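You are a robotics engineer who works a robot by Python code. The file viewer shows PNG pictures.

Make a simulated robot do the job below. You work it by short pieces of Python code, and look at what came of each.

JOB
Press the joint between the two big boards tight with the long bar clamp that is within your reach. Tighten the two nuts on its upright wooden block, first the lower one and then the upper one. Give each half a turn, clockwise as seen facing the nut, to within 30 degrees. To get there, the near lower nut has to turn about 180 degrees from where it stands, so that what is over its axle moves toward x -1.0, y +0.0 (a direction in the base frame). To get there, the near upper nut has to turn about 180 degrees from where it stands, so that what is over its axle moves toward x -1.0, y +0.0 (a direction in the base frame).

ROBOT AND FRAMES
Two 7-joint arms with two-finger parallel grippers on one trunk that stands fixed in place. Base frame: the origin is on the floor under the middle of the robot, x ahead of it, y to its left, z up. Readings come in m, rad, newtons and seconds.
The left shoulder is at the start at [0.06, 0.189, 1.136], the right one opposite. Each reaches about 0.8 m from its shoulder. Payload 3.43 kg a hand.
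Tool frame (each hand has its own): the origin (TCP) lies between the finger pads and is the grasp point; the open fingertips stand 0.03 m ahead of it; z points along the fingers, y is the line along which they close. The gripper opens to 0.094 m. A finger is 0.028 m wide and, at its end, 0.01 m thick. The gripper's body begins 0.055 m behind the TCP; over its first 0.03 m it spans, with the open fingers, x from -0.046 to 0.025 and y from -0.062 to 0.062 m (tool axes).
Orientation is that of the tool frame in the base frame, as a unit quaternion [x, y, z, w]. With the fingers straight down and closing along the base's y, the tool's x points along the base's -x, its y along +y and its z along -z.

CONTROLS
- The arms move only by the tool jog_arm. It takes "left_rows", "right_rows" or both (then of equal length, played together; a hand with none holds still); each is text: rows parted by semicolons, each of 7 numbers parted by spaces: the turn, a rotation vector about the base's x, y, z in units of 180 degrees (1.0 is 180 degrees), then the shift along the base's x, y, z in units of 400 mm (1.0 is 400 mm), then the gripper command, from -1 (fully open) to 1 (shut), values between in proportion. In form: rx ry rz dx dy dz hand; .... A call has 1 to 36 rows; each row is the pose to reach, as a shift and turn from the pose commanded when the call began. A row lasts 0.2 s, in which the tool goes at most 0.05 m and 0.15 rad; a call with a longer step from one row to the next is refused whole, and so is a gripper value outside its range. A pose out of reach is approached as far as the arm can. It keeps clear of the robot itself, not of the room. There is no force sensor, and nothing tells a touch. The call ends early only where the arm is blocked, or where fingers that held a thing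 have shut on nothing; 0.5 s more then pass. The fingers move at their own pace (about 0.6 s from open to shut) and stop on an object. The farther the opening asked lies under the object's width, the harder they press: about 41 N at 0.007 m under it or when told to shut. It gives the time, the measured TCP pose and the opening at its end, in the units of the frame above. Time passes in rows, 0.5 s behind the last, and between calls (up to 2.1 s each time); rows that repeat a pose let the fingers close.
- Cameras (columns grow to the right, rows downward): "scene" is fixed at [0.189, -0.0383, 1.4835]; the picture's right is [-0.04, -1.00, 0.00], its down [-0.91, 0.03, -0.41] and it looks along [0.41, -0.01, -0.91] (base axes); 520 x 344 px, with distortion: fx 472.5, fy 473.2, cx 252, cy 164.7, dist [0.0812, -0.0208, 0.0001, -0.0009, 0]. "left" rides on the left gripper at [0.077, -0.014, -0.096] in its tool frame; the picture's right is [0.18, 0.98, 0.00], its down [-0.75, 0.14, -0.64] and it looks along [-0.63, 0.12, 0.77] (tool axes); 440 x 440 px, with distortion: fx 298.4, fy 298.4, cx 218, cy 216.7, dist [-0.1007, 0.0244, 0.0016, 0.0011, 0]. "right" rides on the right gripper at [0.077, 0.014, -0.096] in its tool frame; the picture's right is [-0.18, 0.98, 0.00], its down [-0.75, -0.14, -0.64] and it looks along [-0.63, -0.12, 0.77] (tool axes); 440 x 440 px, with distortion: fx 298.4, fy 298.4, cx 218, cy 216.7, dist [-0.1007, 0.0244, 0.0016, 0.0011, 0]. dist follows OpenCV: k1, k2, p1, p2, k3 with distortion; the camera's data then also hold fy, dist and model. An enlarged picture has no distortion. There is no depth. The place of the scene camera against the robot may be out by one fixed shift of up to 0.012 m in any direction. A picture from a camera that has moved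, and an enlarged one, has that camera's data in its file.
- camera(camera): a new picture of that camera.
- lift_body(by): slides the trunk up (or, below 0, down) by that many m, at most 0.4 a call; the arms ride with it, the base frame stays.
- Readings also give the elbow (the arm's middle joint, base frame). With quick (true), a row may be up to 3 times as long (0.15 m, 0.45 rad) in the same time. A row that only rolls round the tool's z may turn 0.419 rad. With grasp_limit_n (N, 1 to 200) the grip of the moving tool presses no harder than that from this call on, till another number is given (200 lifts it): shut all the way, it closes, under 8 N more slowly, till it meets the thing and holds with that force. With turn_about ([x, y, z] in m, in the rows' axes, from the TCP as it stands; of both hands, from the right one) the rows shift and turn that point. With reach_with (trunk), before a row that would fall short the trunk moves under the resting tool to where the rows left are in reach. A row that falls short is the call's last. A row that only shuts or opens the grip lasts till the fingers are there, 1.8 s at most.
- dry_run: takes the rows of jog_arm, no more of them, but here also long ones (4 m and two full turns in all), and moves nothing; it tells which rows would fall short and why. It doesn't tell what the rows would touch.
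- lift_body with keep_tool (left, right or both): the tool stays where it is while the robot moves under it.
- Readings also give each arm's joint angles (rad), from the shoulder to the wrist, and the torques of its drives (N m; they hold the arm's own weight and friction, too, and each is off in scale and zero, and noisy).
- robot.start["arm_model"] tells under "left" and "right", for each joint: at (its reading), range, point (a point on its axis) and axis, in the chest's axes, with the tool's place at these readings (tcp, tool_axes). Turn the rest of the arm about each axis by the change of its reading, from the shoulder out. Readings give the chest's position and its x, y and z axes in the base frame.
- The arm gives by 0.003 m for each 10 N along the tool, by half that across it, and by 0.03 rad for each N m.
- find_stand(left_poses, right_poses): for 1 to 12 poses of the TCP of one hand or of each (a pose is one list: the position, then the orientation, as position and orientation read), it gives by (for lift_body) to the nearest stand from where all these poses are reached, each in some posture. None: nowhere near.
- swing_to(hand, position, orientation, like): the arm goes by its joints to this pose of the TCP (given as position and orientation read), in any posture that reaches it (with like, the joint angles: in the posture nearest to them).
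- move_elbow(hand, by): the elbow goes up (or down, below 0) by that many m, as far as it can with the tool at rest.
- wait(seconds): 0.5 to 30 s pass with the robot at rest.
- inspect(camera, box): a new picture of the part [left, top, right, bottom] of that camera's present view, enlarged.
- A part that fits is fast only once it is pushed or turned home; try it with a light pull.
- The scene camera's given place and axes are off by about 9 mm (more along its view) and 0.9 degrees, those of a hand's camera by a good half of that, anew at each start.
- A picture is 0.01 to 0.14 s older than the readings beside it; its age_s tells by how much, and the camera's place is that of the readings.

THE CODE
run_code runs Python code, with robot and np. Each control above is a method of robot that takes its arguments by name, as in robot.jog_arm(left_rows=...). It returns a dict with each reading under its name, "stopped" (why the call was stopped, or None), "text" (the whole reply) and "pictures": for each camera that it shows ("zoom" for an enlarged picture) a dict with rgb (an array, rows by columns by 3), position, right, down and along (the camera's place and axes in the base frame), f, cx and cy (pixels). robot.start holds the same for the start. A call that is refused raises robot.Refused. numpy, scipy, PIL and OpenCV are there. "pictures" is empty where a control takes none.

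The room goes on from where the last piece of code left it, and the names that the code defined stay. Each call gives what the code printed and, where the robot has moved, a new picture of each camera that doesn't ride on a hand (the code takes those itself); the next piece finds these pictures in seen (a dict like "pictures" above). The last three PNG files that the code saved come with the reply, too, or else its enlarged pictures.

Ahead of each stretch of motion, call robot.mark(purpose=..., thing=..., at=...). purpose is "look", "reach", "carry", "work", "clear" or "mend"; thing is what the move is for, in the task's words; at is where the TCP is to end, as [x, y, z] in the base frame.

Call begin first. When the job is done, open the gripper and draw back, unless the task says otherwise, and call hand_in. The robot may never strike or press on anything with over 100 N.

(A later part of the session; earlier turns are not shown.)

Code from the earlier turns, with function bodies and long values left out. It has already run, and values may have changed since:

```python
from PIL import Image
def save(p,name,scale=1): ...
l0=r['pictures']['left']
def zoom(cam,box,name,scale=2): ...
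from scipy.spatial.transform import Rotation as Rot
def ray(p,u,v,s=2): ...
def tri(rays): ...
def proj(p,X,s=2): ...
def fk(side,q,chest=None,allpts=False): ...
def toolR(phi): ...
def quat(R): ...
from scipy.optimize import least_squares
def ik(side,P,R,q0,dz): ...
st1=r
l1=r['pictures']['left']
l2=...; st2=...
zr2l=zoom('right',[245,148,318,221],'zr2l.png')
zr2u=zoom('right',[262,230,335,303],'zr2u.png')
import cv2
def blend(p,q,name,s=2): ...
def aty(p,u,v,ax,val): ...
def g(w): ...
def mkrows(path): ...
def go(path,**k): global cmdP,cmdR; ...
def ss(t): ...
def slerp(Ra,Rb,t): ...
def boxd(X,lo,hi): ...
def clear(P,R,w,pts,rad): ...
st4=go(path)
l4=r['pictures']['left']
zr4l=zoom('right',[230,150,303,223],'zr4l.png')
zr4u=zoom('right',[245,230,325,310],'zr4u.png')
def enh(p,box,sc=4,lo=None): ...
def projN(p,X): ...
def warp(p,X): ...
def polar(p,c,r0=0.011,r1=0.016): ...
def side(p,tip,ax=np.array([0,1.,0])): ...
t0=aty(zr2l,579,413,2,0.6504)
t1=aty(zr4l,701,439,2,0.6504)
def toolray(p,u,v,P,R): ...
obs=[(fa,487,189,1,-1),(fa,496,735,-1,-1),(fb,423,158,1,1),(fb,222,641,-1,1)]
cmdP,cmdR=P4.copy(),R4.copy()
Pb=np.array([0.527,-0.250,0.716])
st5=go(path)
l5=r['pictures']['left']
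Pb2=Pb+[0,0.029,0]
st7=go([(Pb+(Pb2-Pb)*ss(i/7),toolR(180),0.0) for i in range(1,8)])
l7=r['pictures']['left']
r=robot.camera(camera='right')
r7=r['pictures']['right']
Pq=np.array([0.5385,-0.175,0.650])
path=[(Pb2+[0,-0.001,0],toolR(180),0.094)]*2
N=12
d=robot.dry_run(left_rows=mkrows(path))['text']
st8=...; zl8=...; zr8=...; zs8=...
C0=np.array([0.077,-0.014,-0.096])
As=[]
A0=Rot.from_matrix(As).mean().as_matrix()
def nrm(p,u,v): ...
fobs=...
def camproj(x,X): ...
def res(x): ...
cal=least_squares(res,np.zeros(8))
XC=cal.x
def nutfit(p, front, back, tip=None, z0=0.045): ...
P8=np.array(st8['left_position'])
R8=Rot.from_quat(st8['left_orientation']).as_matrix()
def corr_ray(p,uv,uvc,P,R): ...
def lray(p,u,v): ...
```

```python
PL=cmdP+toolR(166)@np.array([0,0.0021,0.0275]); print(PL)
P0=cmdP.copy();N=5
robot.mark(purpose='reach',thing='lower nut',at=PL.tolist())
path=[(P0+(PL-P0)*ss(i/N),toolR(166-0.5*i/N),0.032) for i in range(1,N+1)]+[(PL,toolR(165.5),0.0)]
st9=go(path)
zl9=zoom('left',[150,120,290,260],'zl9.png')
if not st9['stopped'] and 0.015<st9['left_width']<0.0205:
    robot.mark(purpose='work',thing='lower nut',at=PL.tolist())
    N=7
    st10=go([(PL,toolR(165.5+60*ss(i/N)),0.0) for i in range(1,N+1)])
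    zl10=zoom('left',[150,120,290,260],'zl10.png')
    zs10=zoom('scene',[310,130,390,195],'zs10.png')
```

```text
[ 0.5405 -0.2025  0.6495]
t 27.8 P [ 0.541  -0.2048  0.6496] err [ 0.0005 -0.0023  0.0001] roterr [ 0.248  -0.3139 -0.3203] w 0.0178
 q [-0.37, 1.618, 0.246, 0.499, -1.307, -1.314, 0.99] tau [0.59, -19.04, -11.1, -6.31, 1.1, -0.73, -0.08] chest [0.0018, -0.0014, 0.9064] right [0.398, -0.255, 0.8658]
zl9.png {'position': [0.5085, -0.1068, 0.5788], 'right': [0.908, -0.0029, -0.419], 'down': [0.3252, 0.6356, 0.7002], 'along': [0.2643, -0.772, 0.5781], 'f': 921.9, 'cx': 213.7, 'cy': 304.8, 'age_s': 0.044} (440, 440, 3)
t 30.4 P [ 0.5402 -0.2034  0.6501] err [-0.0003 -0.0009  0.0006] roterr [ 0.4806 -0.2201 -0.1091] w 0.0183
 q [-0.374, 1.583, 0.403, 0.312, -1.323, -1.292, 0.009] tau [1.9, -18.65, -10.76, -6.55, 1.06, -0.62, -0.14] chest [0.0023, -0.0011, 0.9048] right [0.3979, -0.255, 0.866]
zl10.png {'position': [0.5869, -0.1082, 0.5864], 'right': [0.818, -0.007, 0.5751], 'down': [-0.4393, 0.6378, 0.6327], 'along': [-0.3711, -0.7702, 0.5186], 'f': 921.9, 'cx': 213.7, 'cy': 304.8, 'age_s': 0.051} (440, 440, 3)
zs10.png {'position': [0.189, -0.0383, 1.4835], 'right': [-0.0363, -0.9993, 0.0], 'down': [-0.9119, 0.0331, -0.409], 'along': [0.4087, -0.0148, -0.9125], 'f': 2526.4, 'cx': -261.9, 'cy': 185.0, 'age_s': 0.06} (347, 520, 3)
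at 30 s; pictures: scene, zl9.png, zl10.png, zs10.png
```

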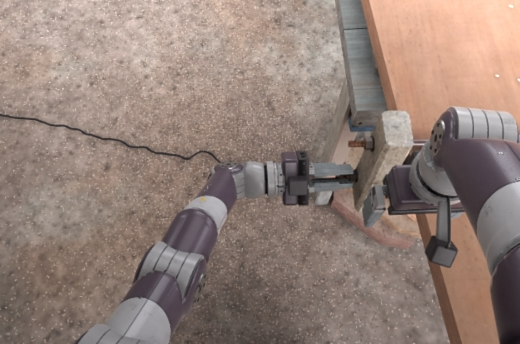

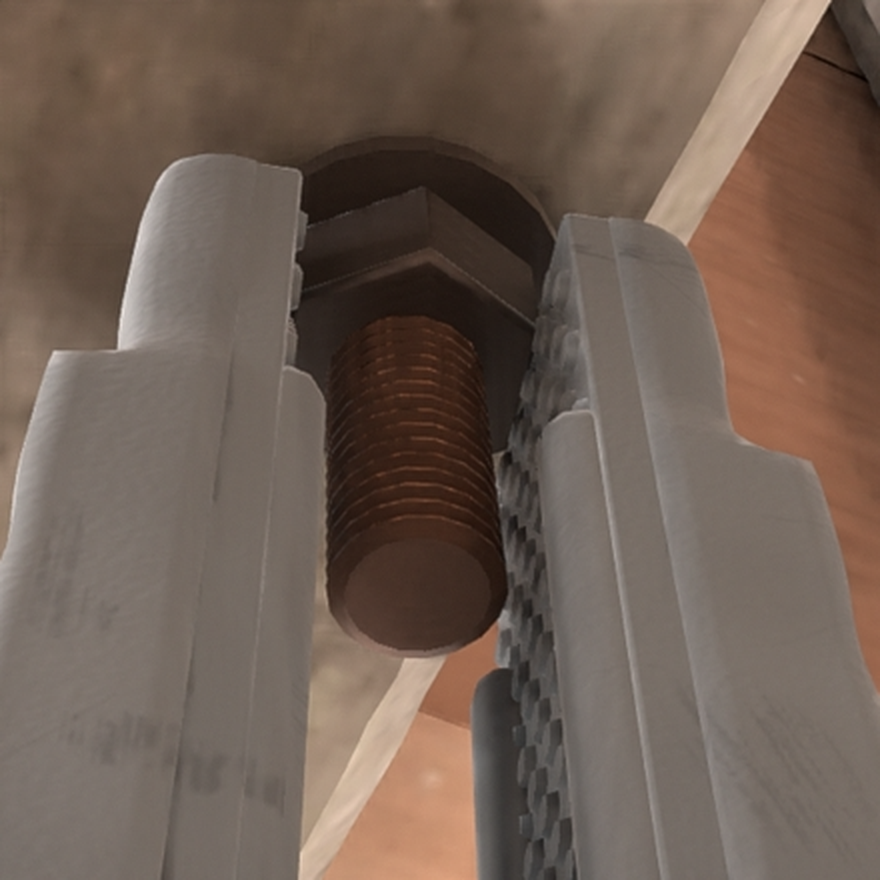

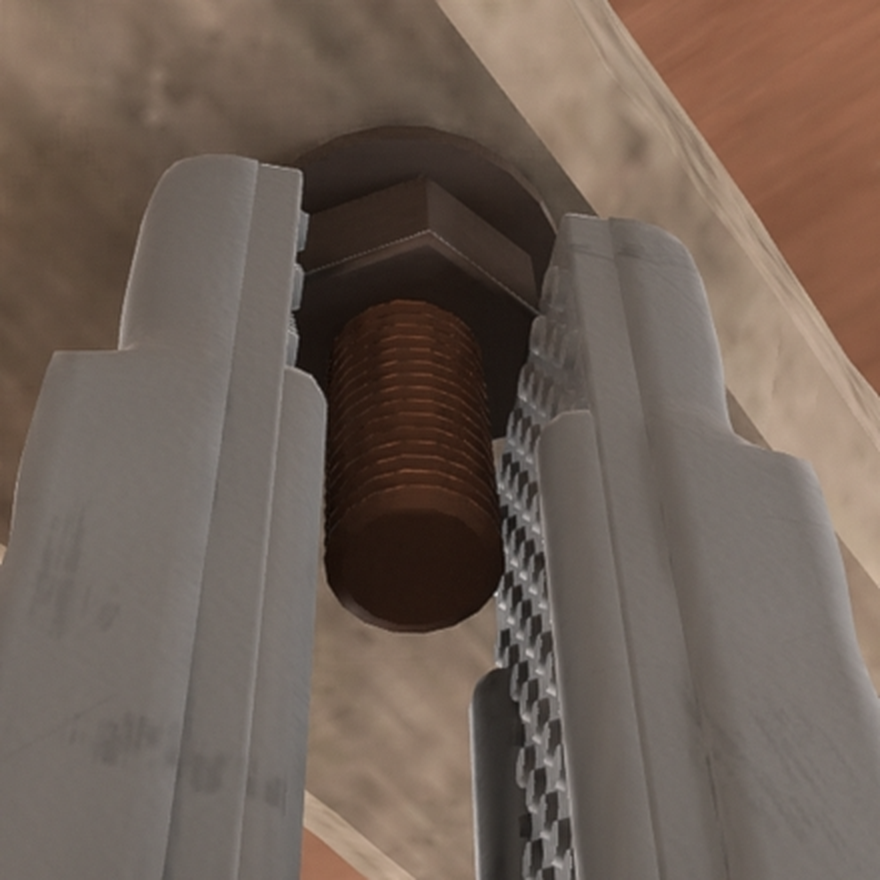

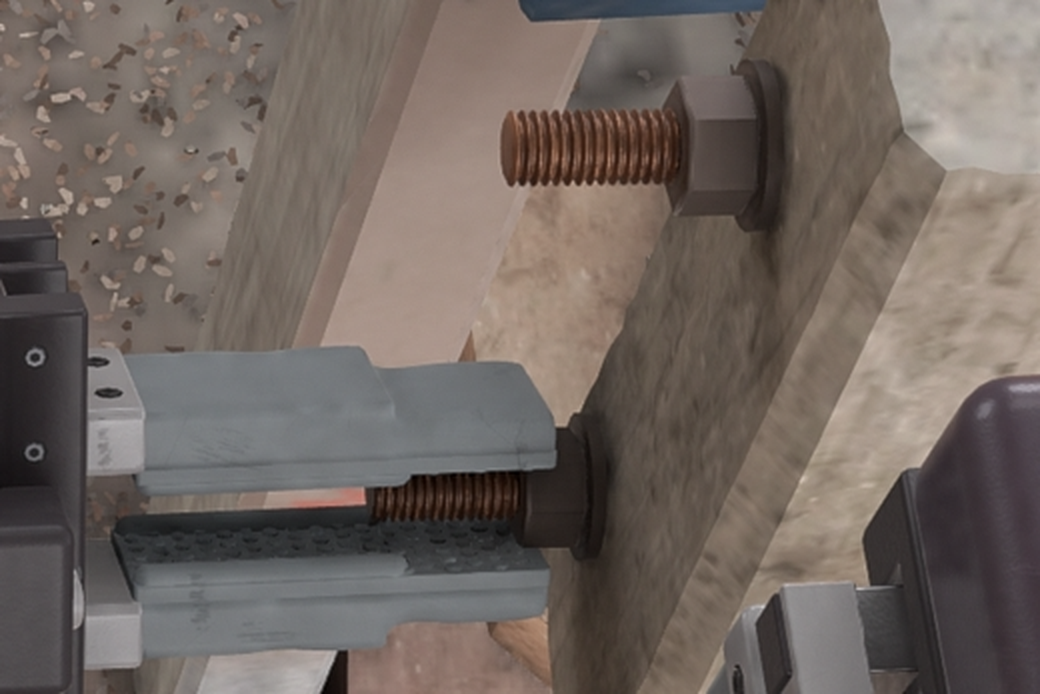

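```python
r=robot.camera(camera='right'); r10=r['pictures']['right']; save(r10,'r10.png',2)
zs10b=robot.inspect(camera='scene',box=[310,130,390,195])['pictures']['zoom']
blend(zs10,zs10b,'bl.png')
zr10=zoom('right',[205,150,278,223],'zr10.png')
print(nutfit(zl9,[(0,430,251),(1,536,329)],[(0,424,187),(1,530,263)],(417,597),0.025))
print(nutfit(zl10,[(0,428,232),(1,537,311)],[(0,425,173),(1,531,251)],(414,569),0.025))
```

```text
zr10.png {'position': [0.322, -0.2412, 0.9624], 'right': [0.1852, 0.9827, 0.0012], 'down': [0.755, -0.143, 0.6399], 'along': [0.629, -0.1176, -0.7684], 'f': 1782.5, 'cx': 78.1, 'cy': 402.1, 'age_s': 0.038} (440, 440, 3)
nut in tool (mm) [-1.6669  0.5815 29.3475] angle -1.8065123182729002 R 0.010906806398006752 res [-1.9  0.4  0.9  0.5  1.1 -0.1  0.7 -0.2 -2.  -1.9 -0.6]
[-0.0017  0.0006  0.0293 -0.0315  0.0109]
nut in tool (mm) [-1.8229  0.6492 32.1317] angle -1.7686221400971391 R 0.011002143152648592 res [-0.5  1.5  0.1  1.1  0.9 -0.6  0.  -1.8 -1.4 -1.1  0.3]
[-0.0018  0.0006  0.0321 -0.0309  0.011 ]
at 30 s; pictures: r10.png, bl.png, zr10.png
```

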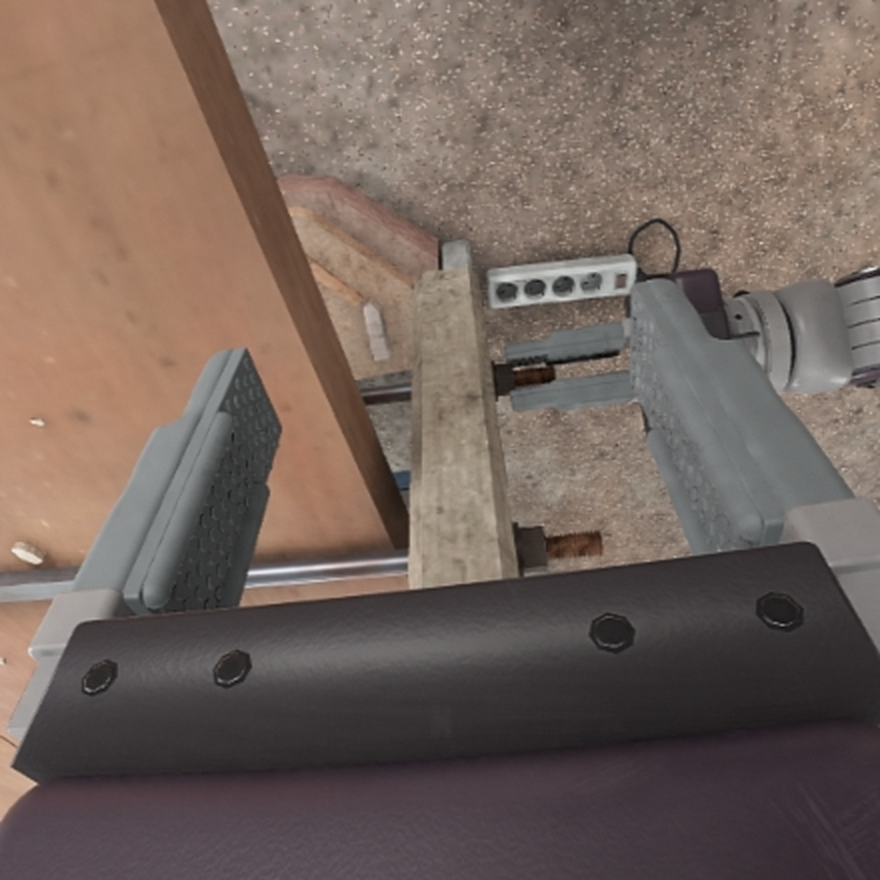

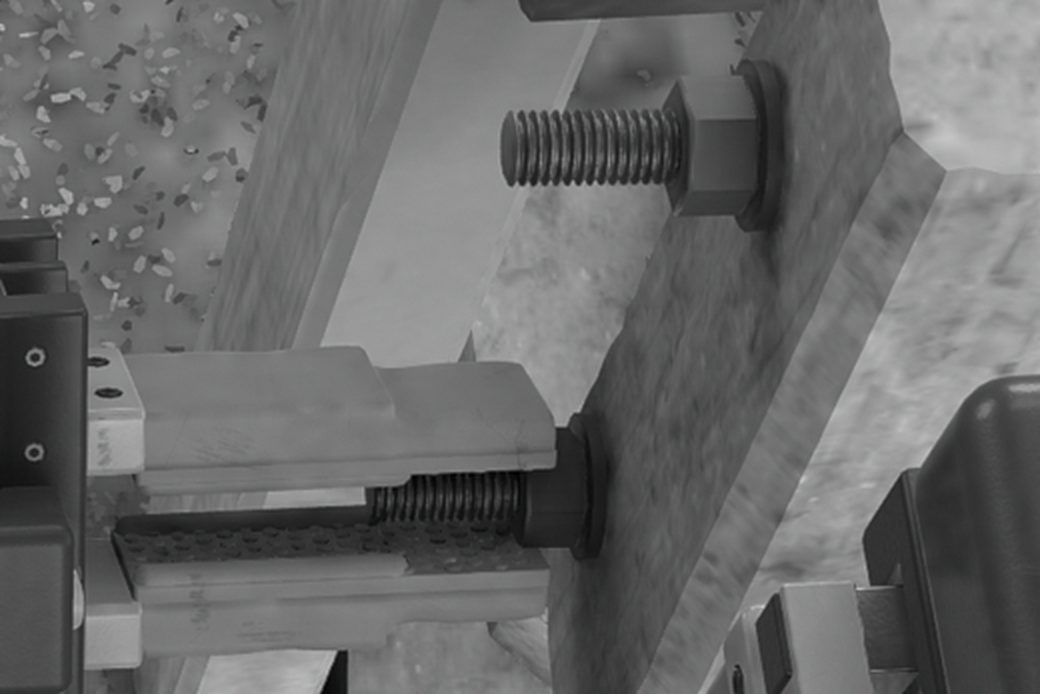

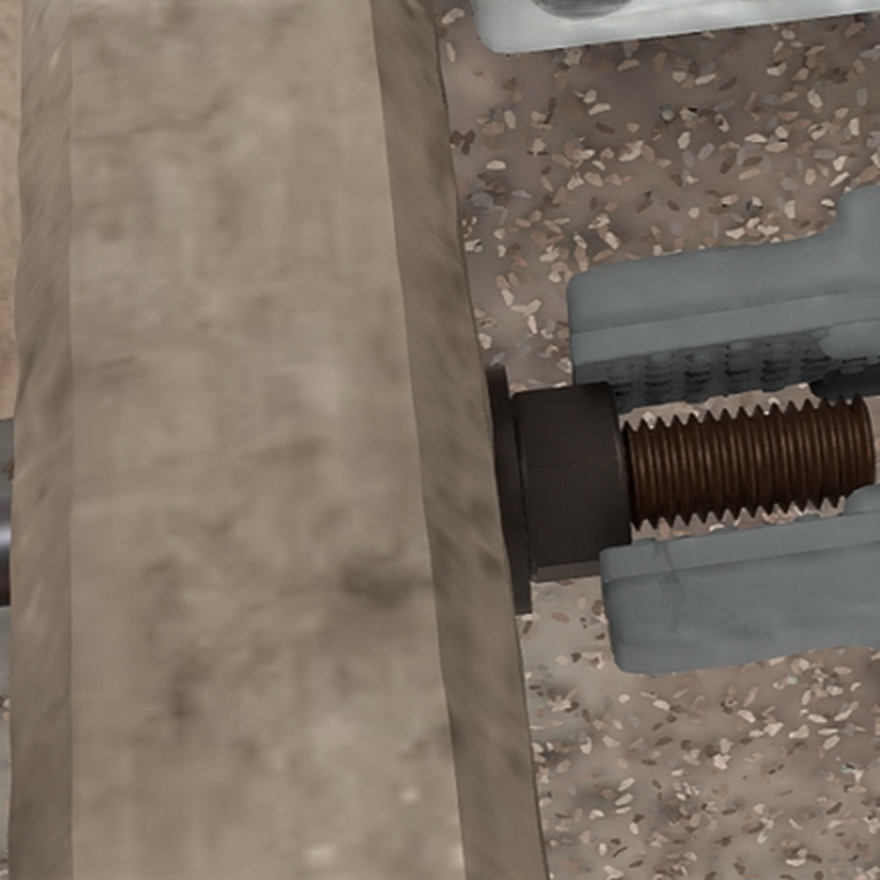

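```python
zr10=zoom('right',[220,150,293,223],'zr10.png')
t2=aty(zr10,692,439,2,0.6504);print(t2)
Image.fromarray(np.vstack([side(zr2l,t0),side(zr4l,t1),side(zr10,t2)])).save('side.png')
```

```text
zr10.png {'position': [0.322, -0.2412, 0.9624], 'right': [0.1852, 0.9827, 0.0012], 'down': [0.755, -0.143, 0.6399], 'along': [0.629, -0.1176, -0.7684], 'f': 1778.2, 'cx': -11.7, 'cy': 402.2, 'age_s': 0.038} (440, 440, 3)
[ 0.5422 -0.2058  0.6504]
at 30 s; pictures: zr10.png, side.png
```

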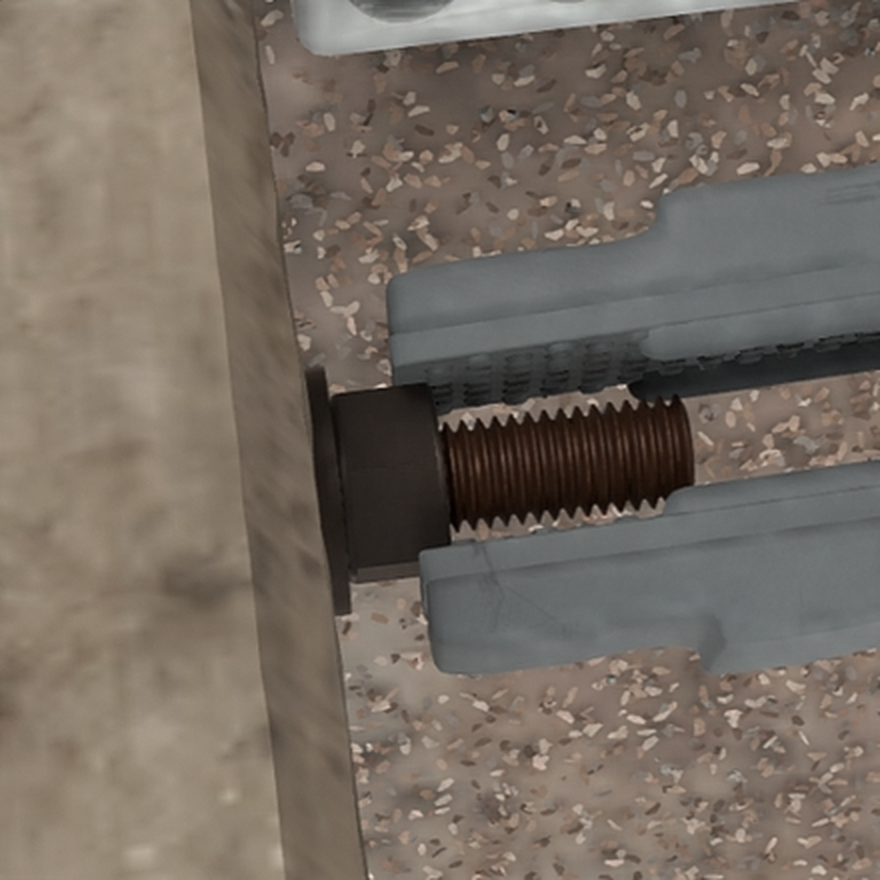

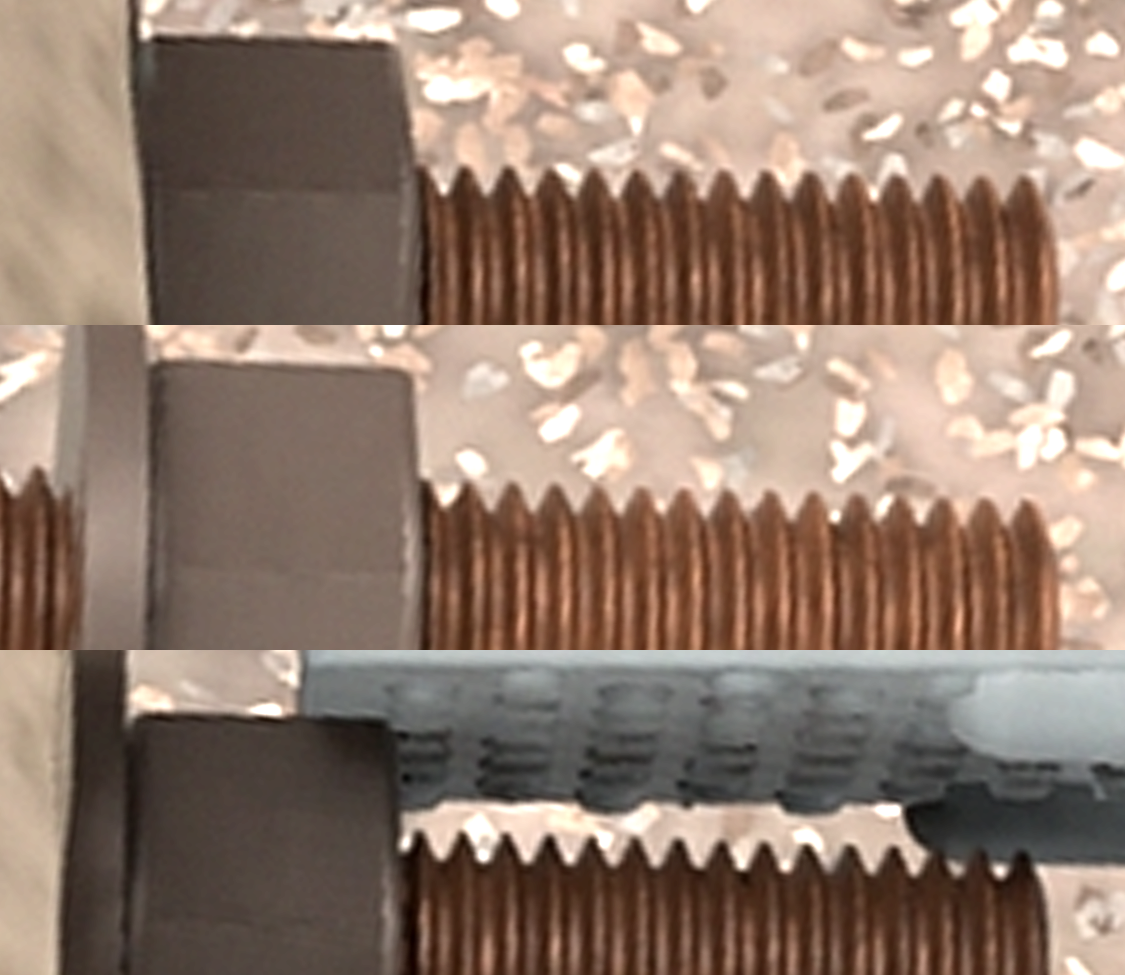

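```python
N=12
PL2=PL+[0,-0.0100,0]
def trap(t,a=0.25):
    t=np.clip(t,0,1);v=1/(1-a)
    return v*t*t/(2*a) if t<a else (1-v*(1-t)**2/(2*a) if t>1-a else v*(t-a/2))
path=[(PL+(PL2-PL)*min(1,(i+1)/(N)),toolR(225.5+136*trap(i/N)),0.0) for i in range(1,N+1)]
d=robot.dry_run(left_rows=mkrows(path))['text'];print(d)
if 'every row' in d:
    robot.mark(purpose='work',thing='lower nut',at=PL2.tolist())
    st11=go(path)
    zl11=zoom('left',[150,120,290,260],'zl11.png')
    zr11=zoom('right',[210,150,283,223],'zr11.png')
    zs11=zoom('scene',[310,130,390,195],'zs11.png')
```

```text
every row is in reach
t 33.0 P [ 0.5406 -0.2047  0.6477] err [ 0.0001  0.0078 -0.0018] roterr [-0.1176 -0.2187  0.2276] w 0.0183
 q [-0.377, 1.611, 0.387, 0.288, -1.312, -1.288, -2.356] tau [-7.28, -21.66, -12.73, -7.8, 1.18, -0.86, -0.11] chest [0.0008, -0.0006, 0.9043] right [0.3983, -0.254, 0.8665]
zl11.png {'position': [0.554, -0.111, 0.7244], 'right': [-0.9878, -0.0036, 0.1556], 'down': [-0.1216, 0.6408, -0.758], 'along': [-0.097, -0.7676, -0.6335], 'f': 921.9, 'cx': 213.7, 'cy': 304.8, 'age_s': 0.026} (440, 440, 3)
zr11.png {'position': [0.3225, -0.2393, 0.9624], 'right': [0.1855, 0.9826, 0.0006], 'down': [0.7541, -0.1428, 0.6411], 'along': [0.63, -0.1186, -0.7675], 'f': 1780.3, 'cx': 48.3, 'cy': 402.2, 'age_s': 0.047} (440, 440, 3)
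zs11.png {'position': [0.189, -0.0383, 1.4835], 'right': [-0.0363, -0.9993, 0.0], 'down': [-0.9119, 0.0331, -0.409], 'along': [0.4087, -0.0148, -0.9125], 'f': 2526.4, 'cx': -261.9, 'cy': 185.0, 'age_s': 0.035} (347, 520, 3)
at 33 s; pictures: scene, zl11.png, zr11.png, zs11.png
```

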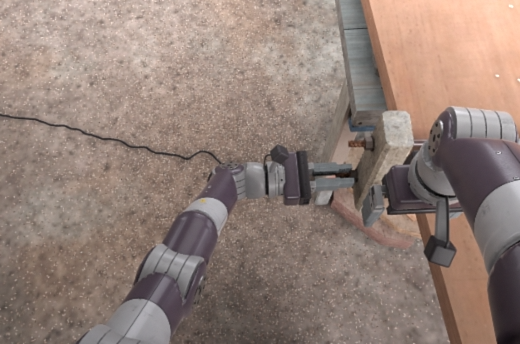

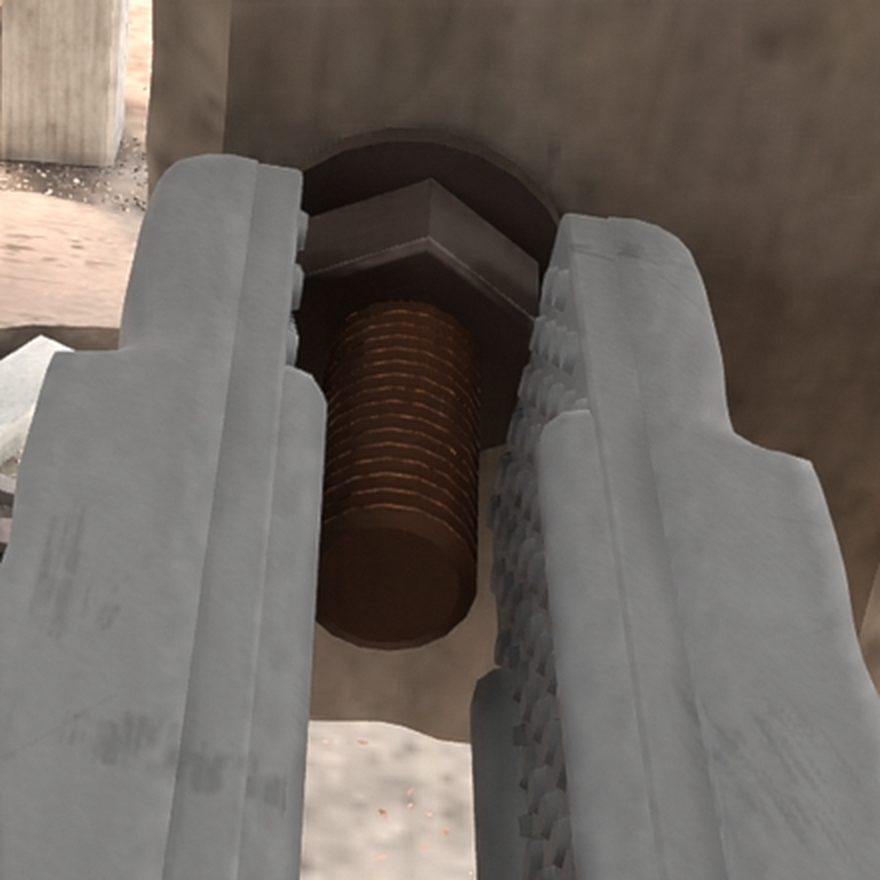

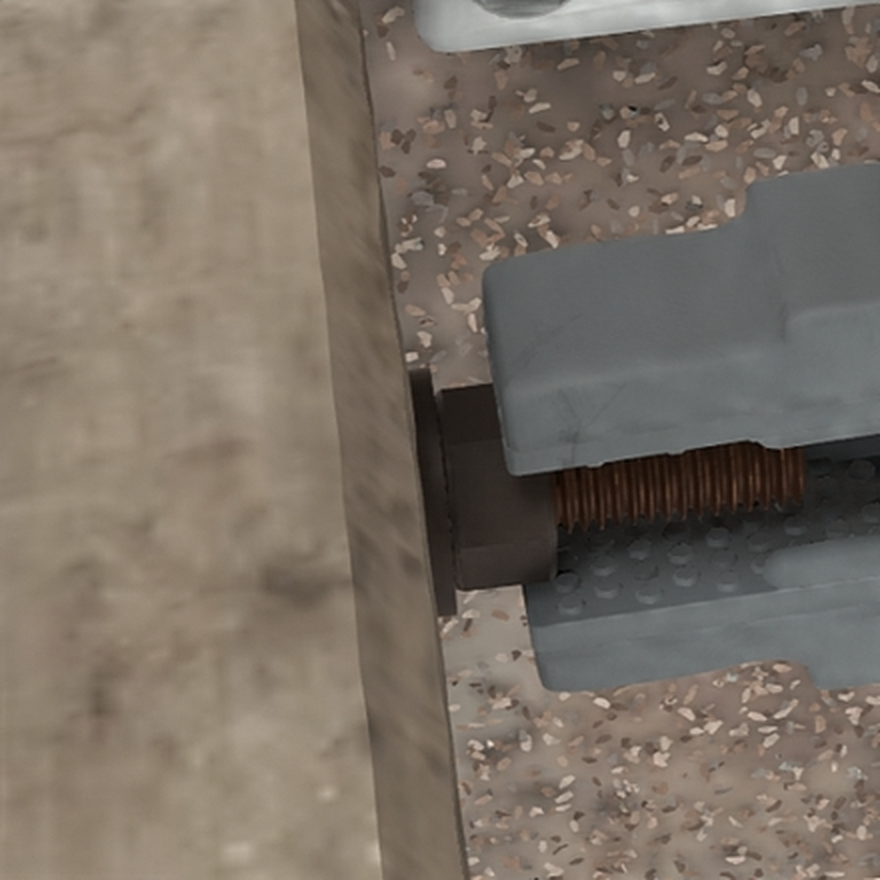

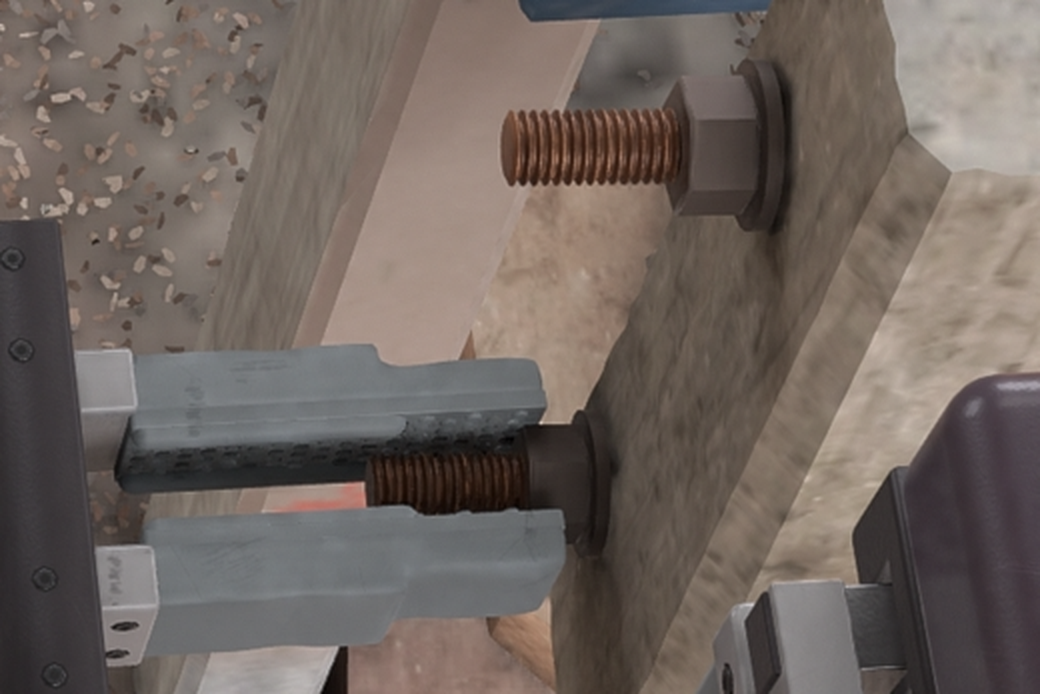

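```python
Pr=PL2+[0,0.008,0]; Pc=np.array([PL2[0],-0.160,PL2[2]])
PU0=np.array([0.5415,-0.178,0.7895])
path=[(PL2+[0,0.005,0],toolR(361.5),0.0),(Pr,toolR(361.5),0.0),(Pr,toolR(361.5),0.04)]
N=20
for i in range(1,N+1):
    t=i/N
    y=Pr[1]+(-0.156-Pr[1])*ss(t/0.3)+(PU0[1]+0.156)*ss((t-0.78)/0.22)
    s=ss((t-0.2)/0.65)
    path.append((np.array([Pr[0]+(PU0[0]-Pr[0])*s,y,Pr[2]+(PU0[2]-Pr[2])*s]),toolR(361.5-180*trap((t-0.15)/0.8)),0.04))
pts2=np.array([[0.541,y,zc] for zc in (0.6495,0.7895) for y in np.arange(-0.208,-0.24,-0.002)]);rad2=np.where(pts2[:,1]<-0.235,0.011,0.006)
print(np.min([clear(P,R,w,pts2,rad2) for P,R,w in path[3:]],axis=0))
d=robot.dry_run(left_rows=mkrows(path))['text'];print(d)
if 'every row' in d:
    robot.mark(purpose='reach',thing='upper nut',at=[0.5415,-0.209,0.7895])
    try:
        st12=go(path)
        zl12=zoom('left',[150,100,290,240],'zl12.png')
        zr12=zoom('right',[235,215,335,315],'zr12.png')
        zs12=zoom('scene',[310,120,390,190],'zs12.png')
        zr12l=robot.inspect(camera='right',box=[220,150,293,223])['pictures']['zoom']
    except robot.Refused as e: print(e)
```

```text
[0.0101 0.0092 0.0561 0.0842]
every row is in reach
row 9 steps farther than a row can; nothing moved
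at 33 s; pictures: scene
```

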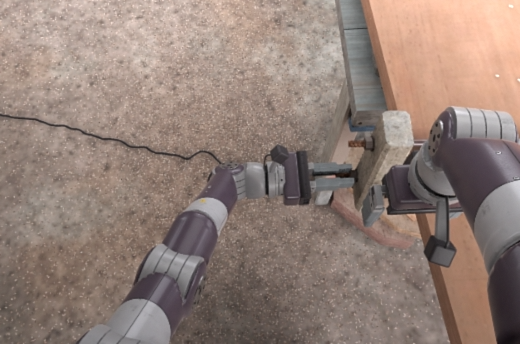

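```python
path=[(PL2+[0,0.005,0],toolR(361.5),0.0),(Pr,toolR(361.5),0.0),(Pr,toolR(361.5),0.04)]
N=26
for i in range(1,N+1):
    t=i/N
    y=Pr[1]+(-0.156-Pr[1])*ss(t/0.28)+(PU0[1]+0.156)*ss((t-0.78)/0.22)
    s=ss((t-0.2)/0.65)
    path.append((np.array([Pr[0]+(PU0[0]-Pr[0])*s,y,Pr[2]+(PU0[2]-Pr[2])*s]),toolR(361.5-180*trap((i-2)/24,0.1)),0.04))
print(np.min([clear(P,R,w,pts2,rad2) for P,R,w in path[3:]],axis=0))
d=robot.dry_run(left_rows=mkrows(path))['text'];print(d)
if 'every row' in d:
    try:
        st12=go(path)
        zl12=zoom('left',[150,100,290,240],'zl12.png')
        zr12=zoom('right',[235,215,335,315],'zr12.png')
        zs12=zoom('scene',[310,120,390,190],'zs12.png')
        zr12l=robot.inspect(camera='right',box=[220,150,293,223])['pictures']['zoom']
    except robot.Refused as e: print(e)
```

```text
[0.0098 0.0089 0.055  0.0832]
every row is in reach
t 39.5 P [ 0.5408 -0.1782  0.7899] err [-0.0007 -0.0002  0.0004] roterr [ 0.4613 -0.1042 -0.2231] w 0.0396
 q [-0.325, 1.091, 0.286, 1.051, -1.328, -1.358, 0.658] tau [-1.42, -17.8, -11.02, -4.88, 0.58, -0.61, -0.19] chest [0.0027, -0.0012, 0.9041] right [0.3989, -0.2552, 0.8643]
zl12.png {'position': [0.5292, -0.0826, 0.7138], 'right': [0.988, -0.0001, -0.1547], 'down': [0.1194, 0.6363, 0.762], 'along': [0.0984, -0.7714, 0.6287], 'f': 917.3, 'cx': 214.0, 'cy': 367.4, 'age_s': 0.057} (440, 440, 3)
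zr12.png {'position': [0.3211, -0.2408, 0.9603], 'right': [0.1848, 0.9828, 0.0018], 'down': [0.7551, -0.1432, 0.6398], 'along': [0.6291, -0.1169, -0.7685], 'f': 1277.4, 'cx': -73.0, 'cy': 8.5, 'age_s': 0.044} (440, 440, 3)
zs12.png {'position': [0.189, -0.0383, 1.4835], 'right': [-0.0363, -0.9993, 0.0], 'down': [-0.9119, 0.0331, -0.409], 'along': [0.4087, -0.0148, -0.9125], 'f': 2346.6, 'cx': -224.5, 'cy': 221.1, 'age_s': 0.066} (347, 520, 3)
at 39 s; pictures: scene, zl12.png, zr12.png, zs12.png
```

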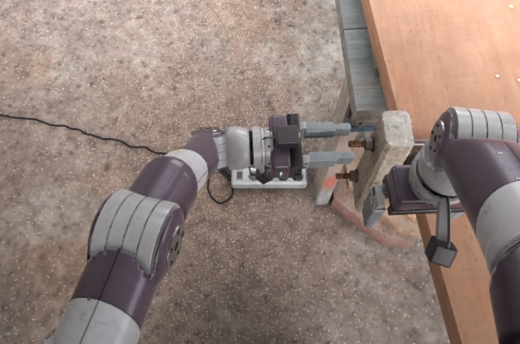

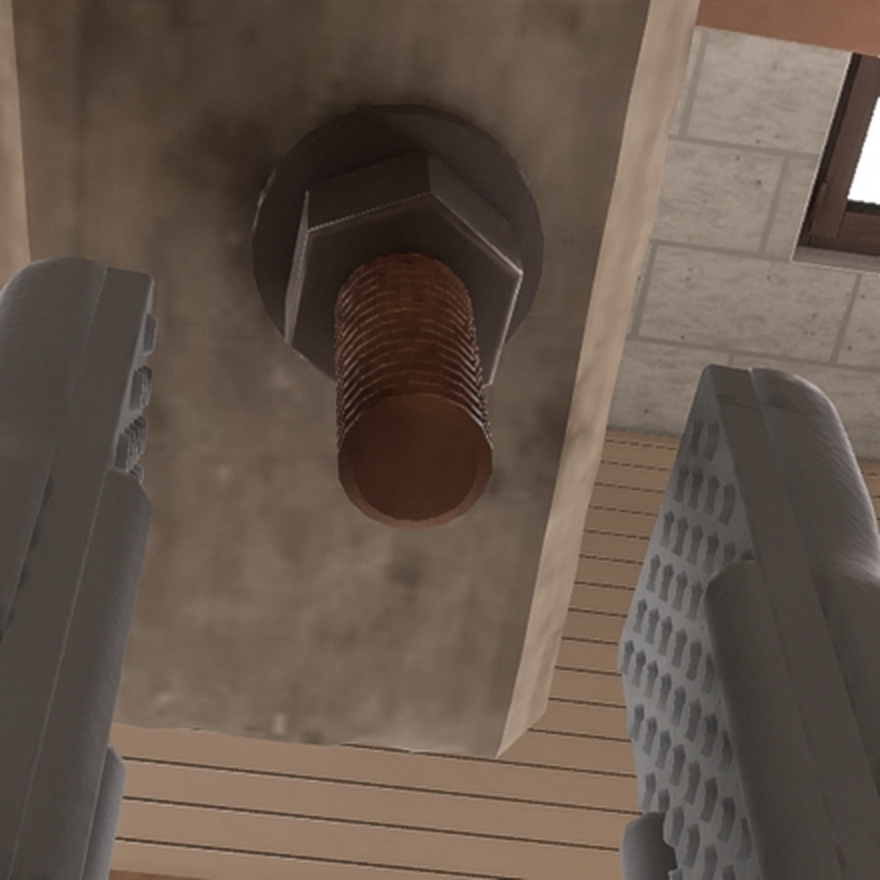

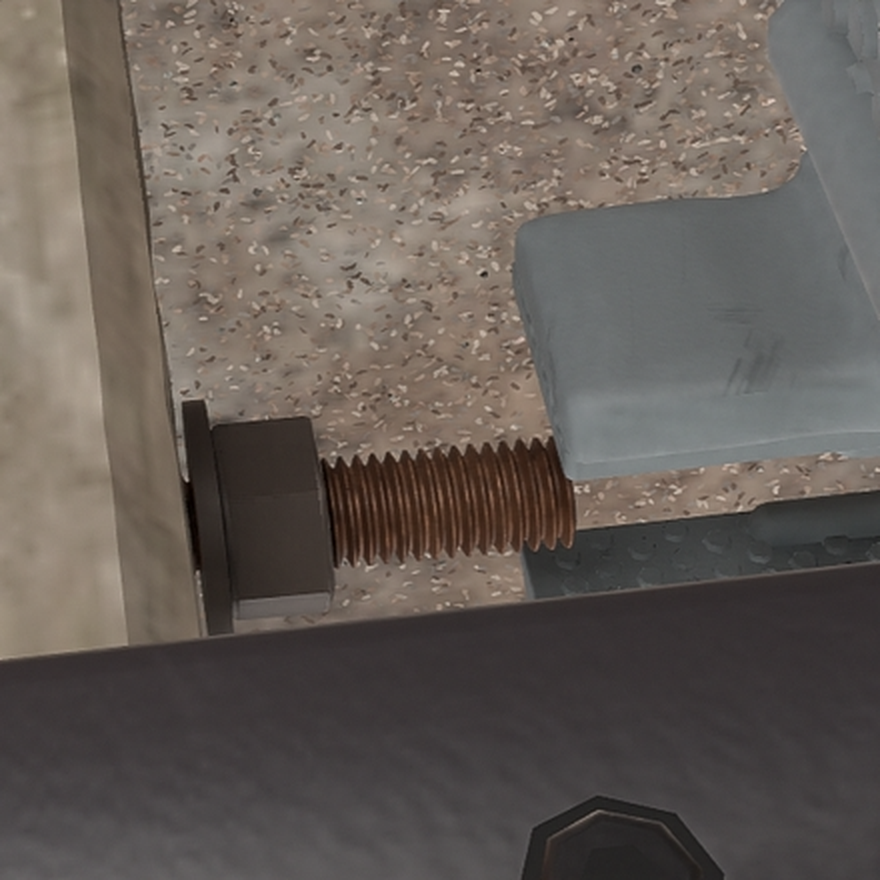

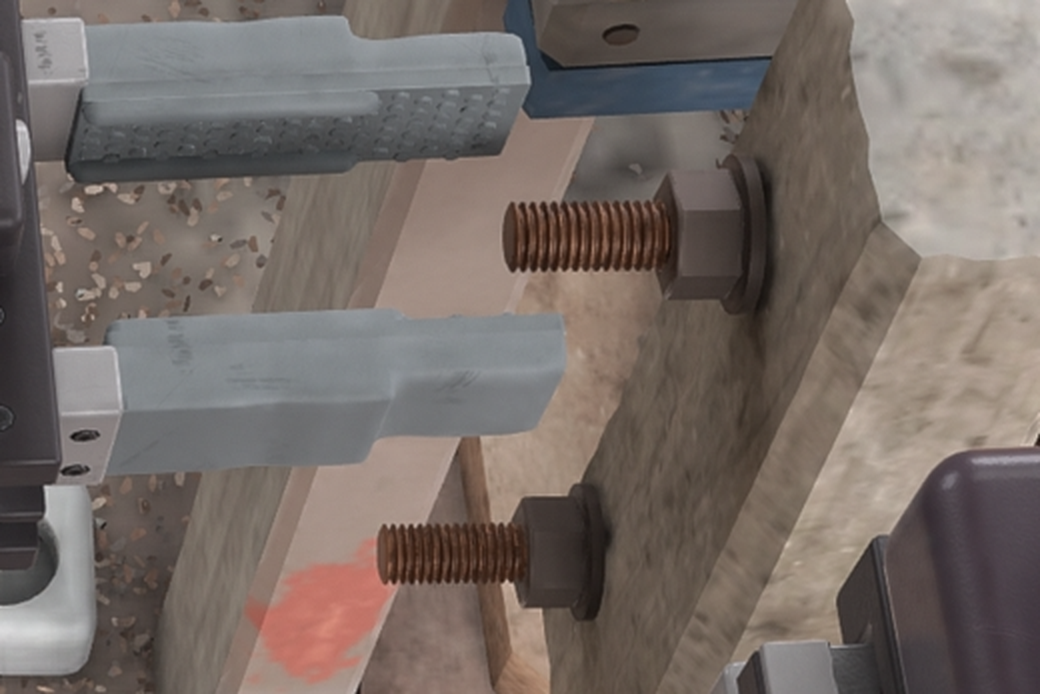

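```python
y12=nutfit(zl12,[(-2,285,342),(-1,307,231),(0,431,193),(1,523,272),(2,492,385)],[(-1,309,184),(0,426,149),(1,515,225)],(416,466))
P12=np.array(st12['left_position']);R12=Rot.from_quat(st12['left_orientation']).as_matrix()
cs=((501+563)/2,(154+315)/2);cr=((522+571)/2,(533+480)/2)
print('tip',tri([lray(zl12,416,466),corr_ray(zs12,(511,237),cs,P12,R12),corr_ray(zr12,(571,491),cr,P12,R12)]))
print('face',tri([lray(zl12,402,307.5),corr_ray(zs12,(666,235),cs,P12,R12),corr_ray(zr12,(326,514),cr,P12,R12)]))
save(zr12l,'zr12l.png',2)
```

```text
nut in tool (mm) [ 0.9189 -0.4518 56.3953] angle 2.0869605825823307 R 0.011042389238671452 res [ 0.5  1.2 -0.1  0.3 -1.5  0.6 -1.   1.5 -0.1 -0.6  1.7 -1.   1.  -1.6
  0.7 -0.5 -2.7 -0.1  0.7]
tip (array([0.0027, 0.0008, 0.0272]), [0.0005, 0.0001, 0.0004])
face (array([ 0.0025, -0.0001,  0.0529]), [0.0008, 0.0005, 0.0005])
at 39 s; pictures: zr12l.png
```

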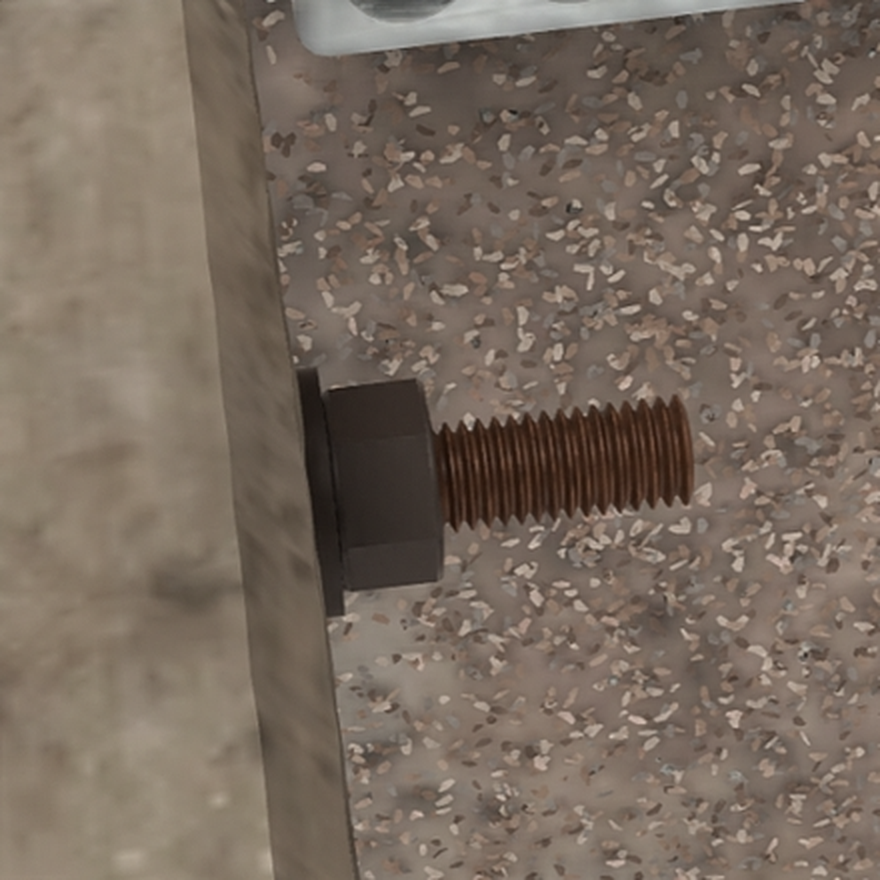

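```python
def travel(p,tip,ang,ax=np.array([0.008,1.,0.008]),show=None):
    ax=ax/np.linalg.norm(ax)
    d=np.array(p['position'])-tip; d-=ax*(d@ax); d/=np.linalg.norm(d); n=np.cross(d,ax)
    s=np.arange(-0.032,0.0,0.00002)
    out=[]
    for sg in (-1,1):
        t=sg*np.linspace(0.0050,0.0062,9)
        im=warp(p,tip+s[None,:,None]*ax+t[:,None,None]*n).astype(float)
        v=-np.log(im[...,2]+5).mean(0); m=(s>-0.0245)&(s<-0.002)
        ps=np.linspace(0.0016,0.0019,601);c=np.array([((v[m]-v[m].mean())*np.hanning(m.sum())**.5*np.exp(2j*np.pi*(s[m]+0.0235)/q)).sum() for q in ps]);k=np.abs(c).argmax()
        out.append((ps[k],-0.0235+np.angle(c[k])/2/np.pi*ps[k]))
    # nut front edge on the near flats, |t|<4mm
    va=np.degrees(np.arctan2(-d[0],d[2]));E=[]
    for th in np.linspace(-20,20,21):
        a=va+th; rr=0.0095/np.cos(np.radians((a-ang)%60-30))-0.0004
        e=np.array([-np.sin(np.radians(a)),0,np.cos(np.radians(a))]);e-=ax*(e@ax)
        E.append(warp(p,(tip+s[:,None]*ax+rr*e)[None])[0].astype(float))
    E=np.mean(E,0)[:,2];m=(s>-0.0278)&(s<-0.0246)
    gE=np.gradient(cv2.GaussianBlur(E[None],(0,0),4)[0]);edge=s[m][gE[m].argmin()]
    return np.round([out[0][0]*1e3,out[1][0]*1e3,(out[0][1]-edge)*1e3,(out[1][1]-edge)*1e3,((out[0][1]+out[1][1])/2-edge)*1e3],3)
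t3=aty(zr12l,691,448,2,0.6504)
print('lower start',travel(zr2l,t0,0));print('after knock',travel(zr4l,t1,-15));print('+60',travel(zr10,aty(zr10,690,450,2,0.6504),45));print('end',travel(zr12l,t3,0))
print('upper start',travel(zr2u,aty(zr2u,730,426,2,0.79),0));print('upper after knock',travel(zr4u,aty(zr4u,772,439,2,0.79),0));print('upper now',travel(zr12,aty(zr12,571,491,2,0.79),0))
```

```text
lower start [1.72  1.728 2.313 2.426 2.37 ]
after knock [1.716 1.726 2.251 2.479 2.365]
+60 [1.722 1.727 1.347 1.589 1.468]
end [1.708 1.72  1.33  1.547 1.439]
upper start [1.7   1.689 2.344 2.478 2.411]
upper after knock [1.69  1.686 2.208 2.426 2.317]
upper now [1.633 1.672 2.282 2.287 2.285]
at 39 s; pictures: none, as the robot has not moved
```

```python
P0=cmdP.copy();PU=cmdP+toolR(181.5)@np.array([0.002,-0.0002,0.0315]);print(PU)
N=5
path=[(P0+(PU-P0)*ss(i/N),toolR(181.5+1.5*i/N),0.032) for i in range(1,N+1)]+[(PU,toolR(183),0.0)]
M=15
turn=[(PU+[0,-0.0009*trap(i/M),0],toolR(183+180*trap(i/M)),0.0) for i in range(1,M+1)]
d=robot.dry_run(left_rows=mkrows(path+turn))['text'];print(d)
if 'every row' in d:
    robot.mark(purpose='reach',thing='upper nut',at=PU.tolist())
    st13=go(path)
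    zl13=zoom('left',[150,120,290,260],'zl13.png')
    if not st13['stopped'] and 0.016<st13['left_width']<0.0200:
        robot.mark(purpose='work',thing='upper nut',at=turn[-1][0].tolist())
        st14=go(turn)
        zl14=zoom('left',[150,120,290,260],'zl14.png')
        zs14=zoom('scene',[310,120,390,190],'zs14.png')
```

```text
[ 0.5414 -0.2095  0.7875]
every row is in reach
t 41.8 P [ 0.5429 -0.2094  0.7876] err [0.0015 0.0001 0.0001] roterr [ 0.5845 -0.0932 -0.443 ] w 0.0182
 q [-0.38, 1.148, 0.253, 0.976, -1.302, -1.311, 0.675] tau [1.4, -17.51, -10.8, -5.55, 0.9, -0.25, -0.04] chest [0.0025, -0.0015, 0.9041] right [0.3988, -0.2555, 0.8643]
zl13.png {'position': [0.5338, -0.1136, 0.7101], 'right': [0.9914, -0.0081, -0.131], 'down': [0.1062, 0.6353, 0.7649], 'along': [0.077, -0.7722, 0.6306], 'f': 921.9, 'cx': 213.7, 'cy': 304.8, 'age_s': 0.033} (440, 440, 3)
t 45.2 P [ 0.5424 -0.2111  0.7863] err [ 0.001  -0.0007 -0.0012] roterr [ 0.0558 -0.2666  0.0588] w 0.0182
 q [-0.382, 1.026, 0.642, 0.614, -1.314, -1.286, -2.379] tau [0.37, -20.51, -12.9, -7.78, 1.56, -0.4, -0.09] chest [0.0009, -0.0012, 0.9056] right [0.399, -0.2554, 0.8642]
zl14.png {'position': [0.5516, -0.1135, 0.8638], 'right': [-0.9919, 0.0007, 0.1266], 'down': [-0.0967, 0.6406, -0.7618], 'along': [-0.0817, -0.7678, -0.6354], 'f': 921.9, 'cx': 213.7, 'cy': 304.8, 'age_s': 0.056} (440, 440, 3)
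zs14.png {'position': [0.189, -0.0383, 1.4835], 'right': [-0.0363, -0.9993, 0.0], 'down': [-0.9119, 0.0331, -0.409], 'along': [0.4087, -0.0148, -0.9125], 'f': 2346.6, 'cx': -224.5, 'cy': 221.1, 'age_s': 0.032} (347, 520, 3)
at 45 s; pictures: scene, zl13.png, zl14.png, zs14.png
```

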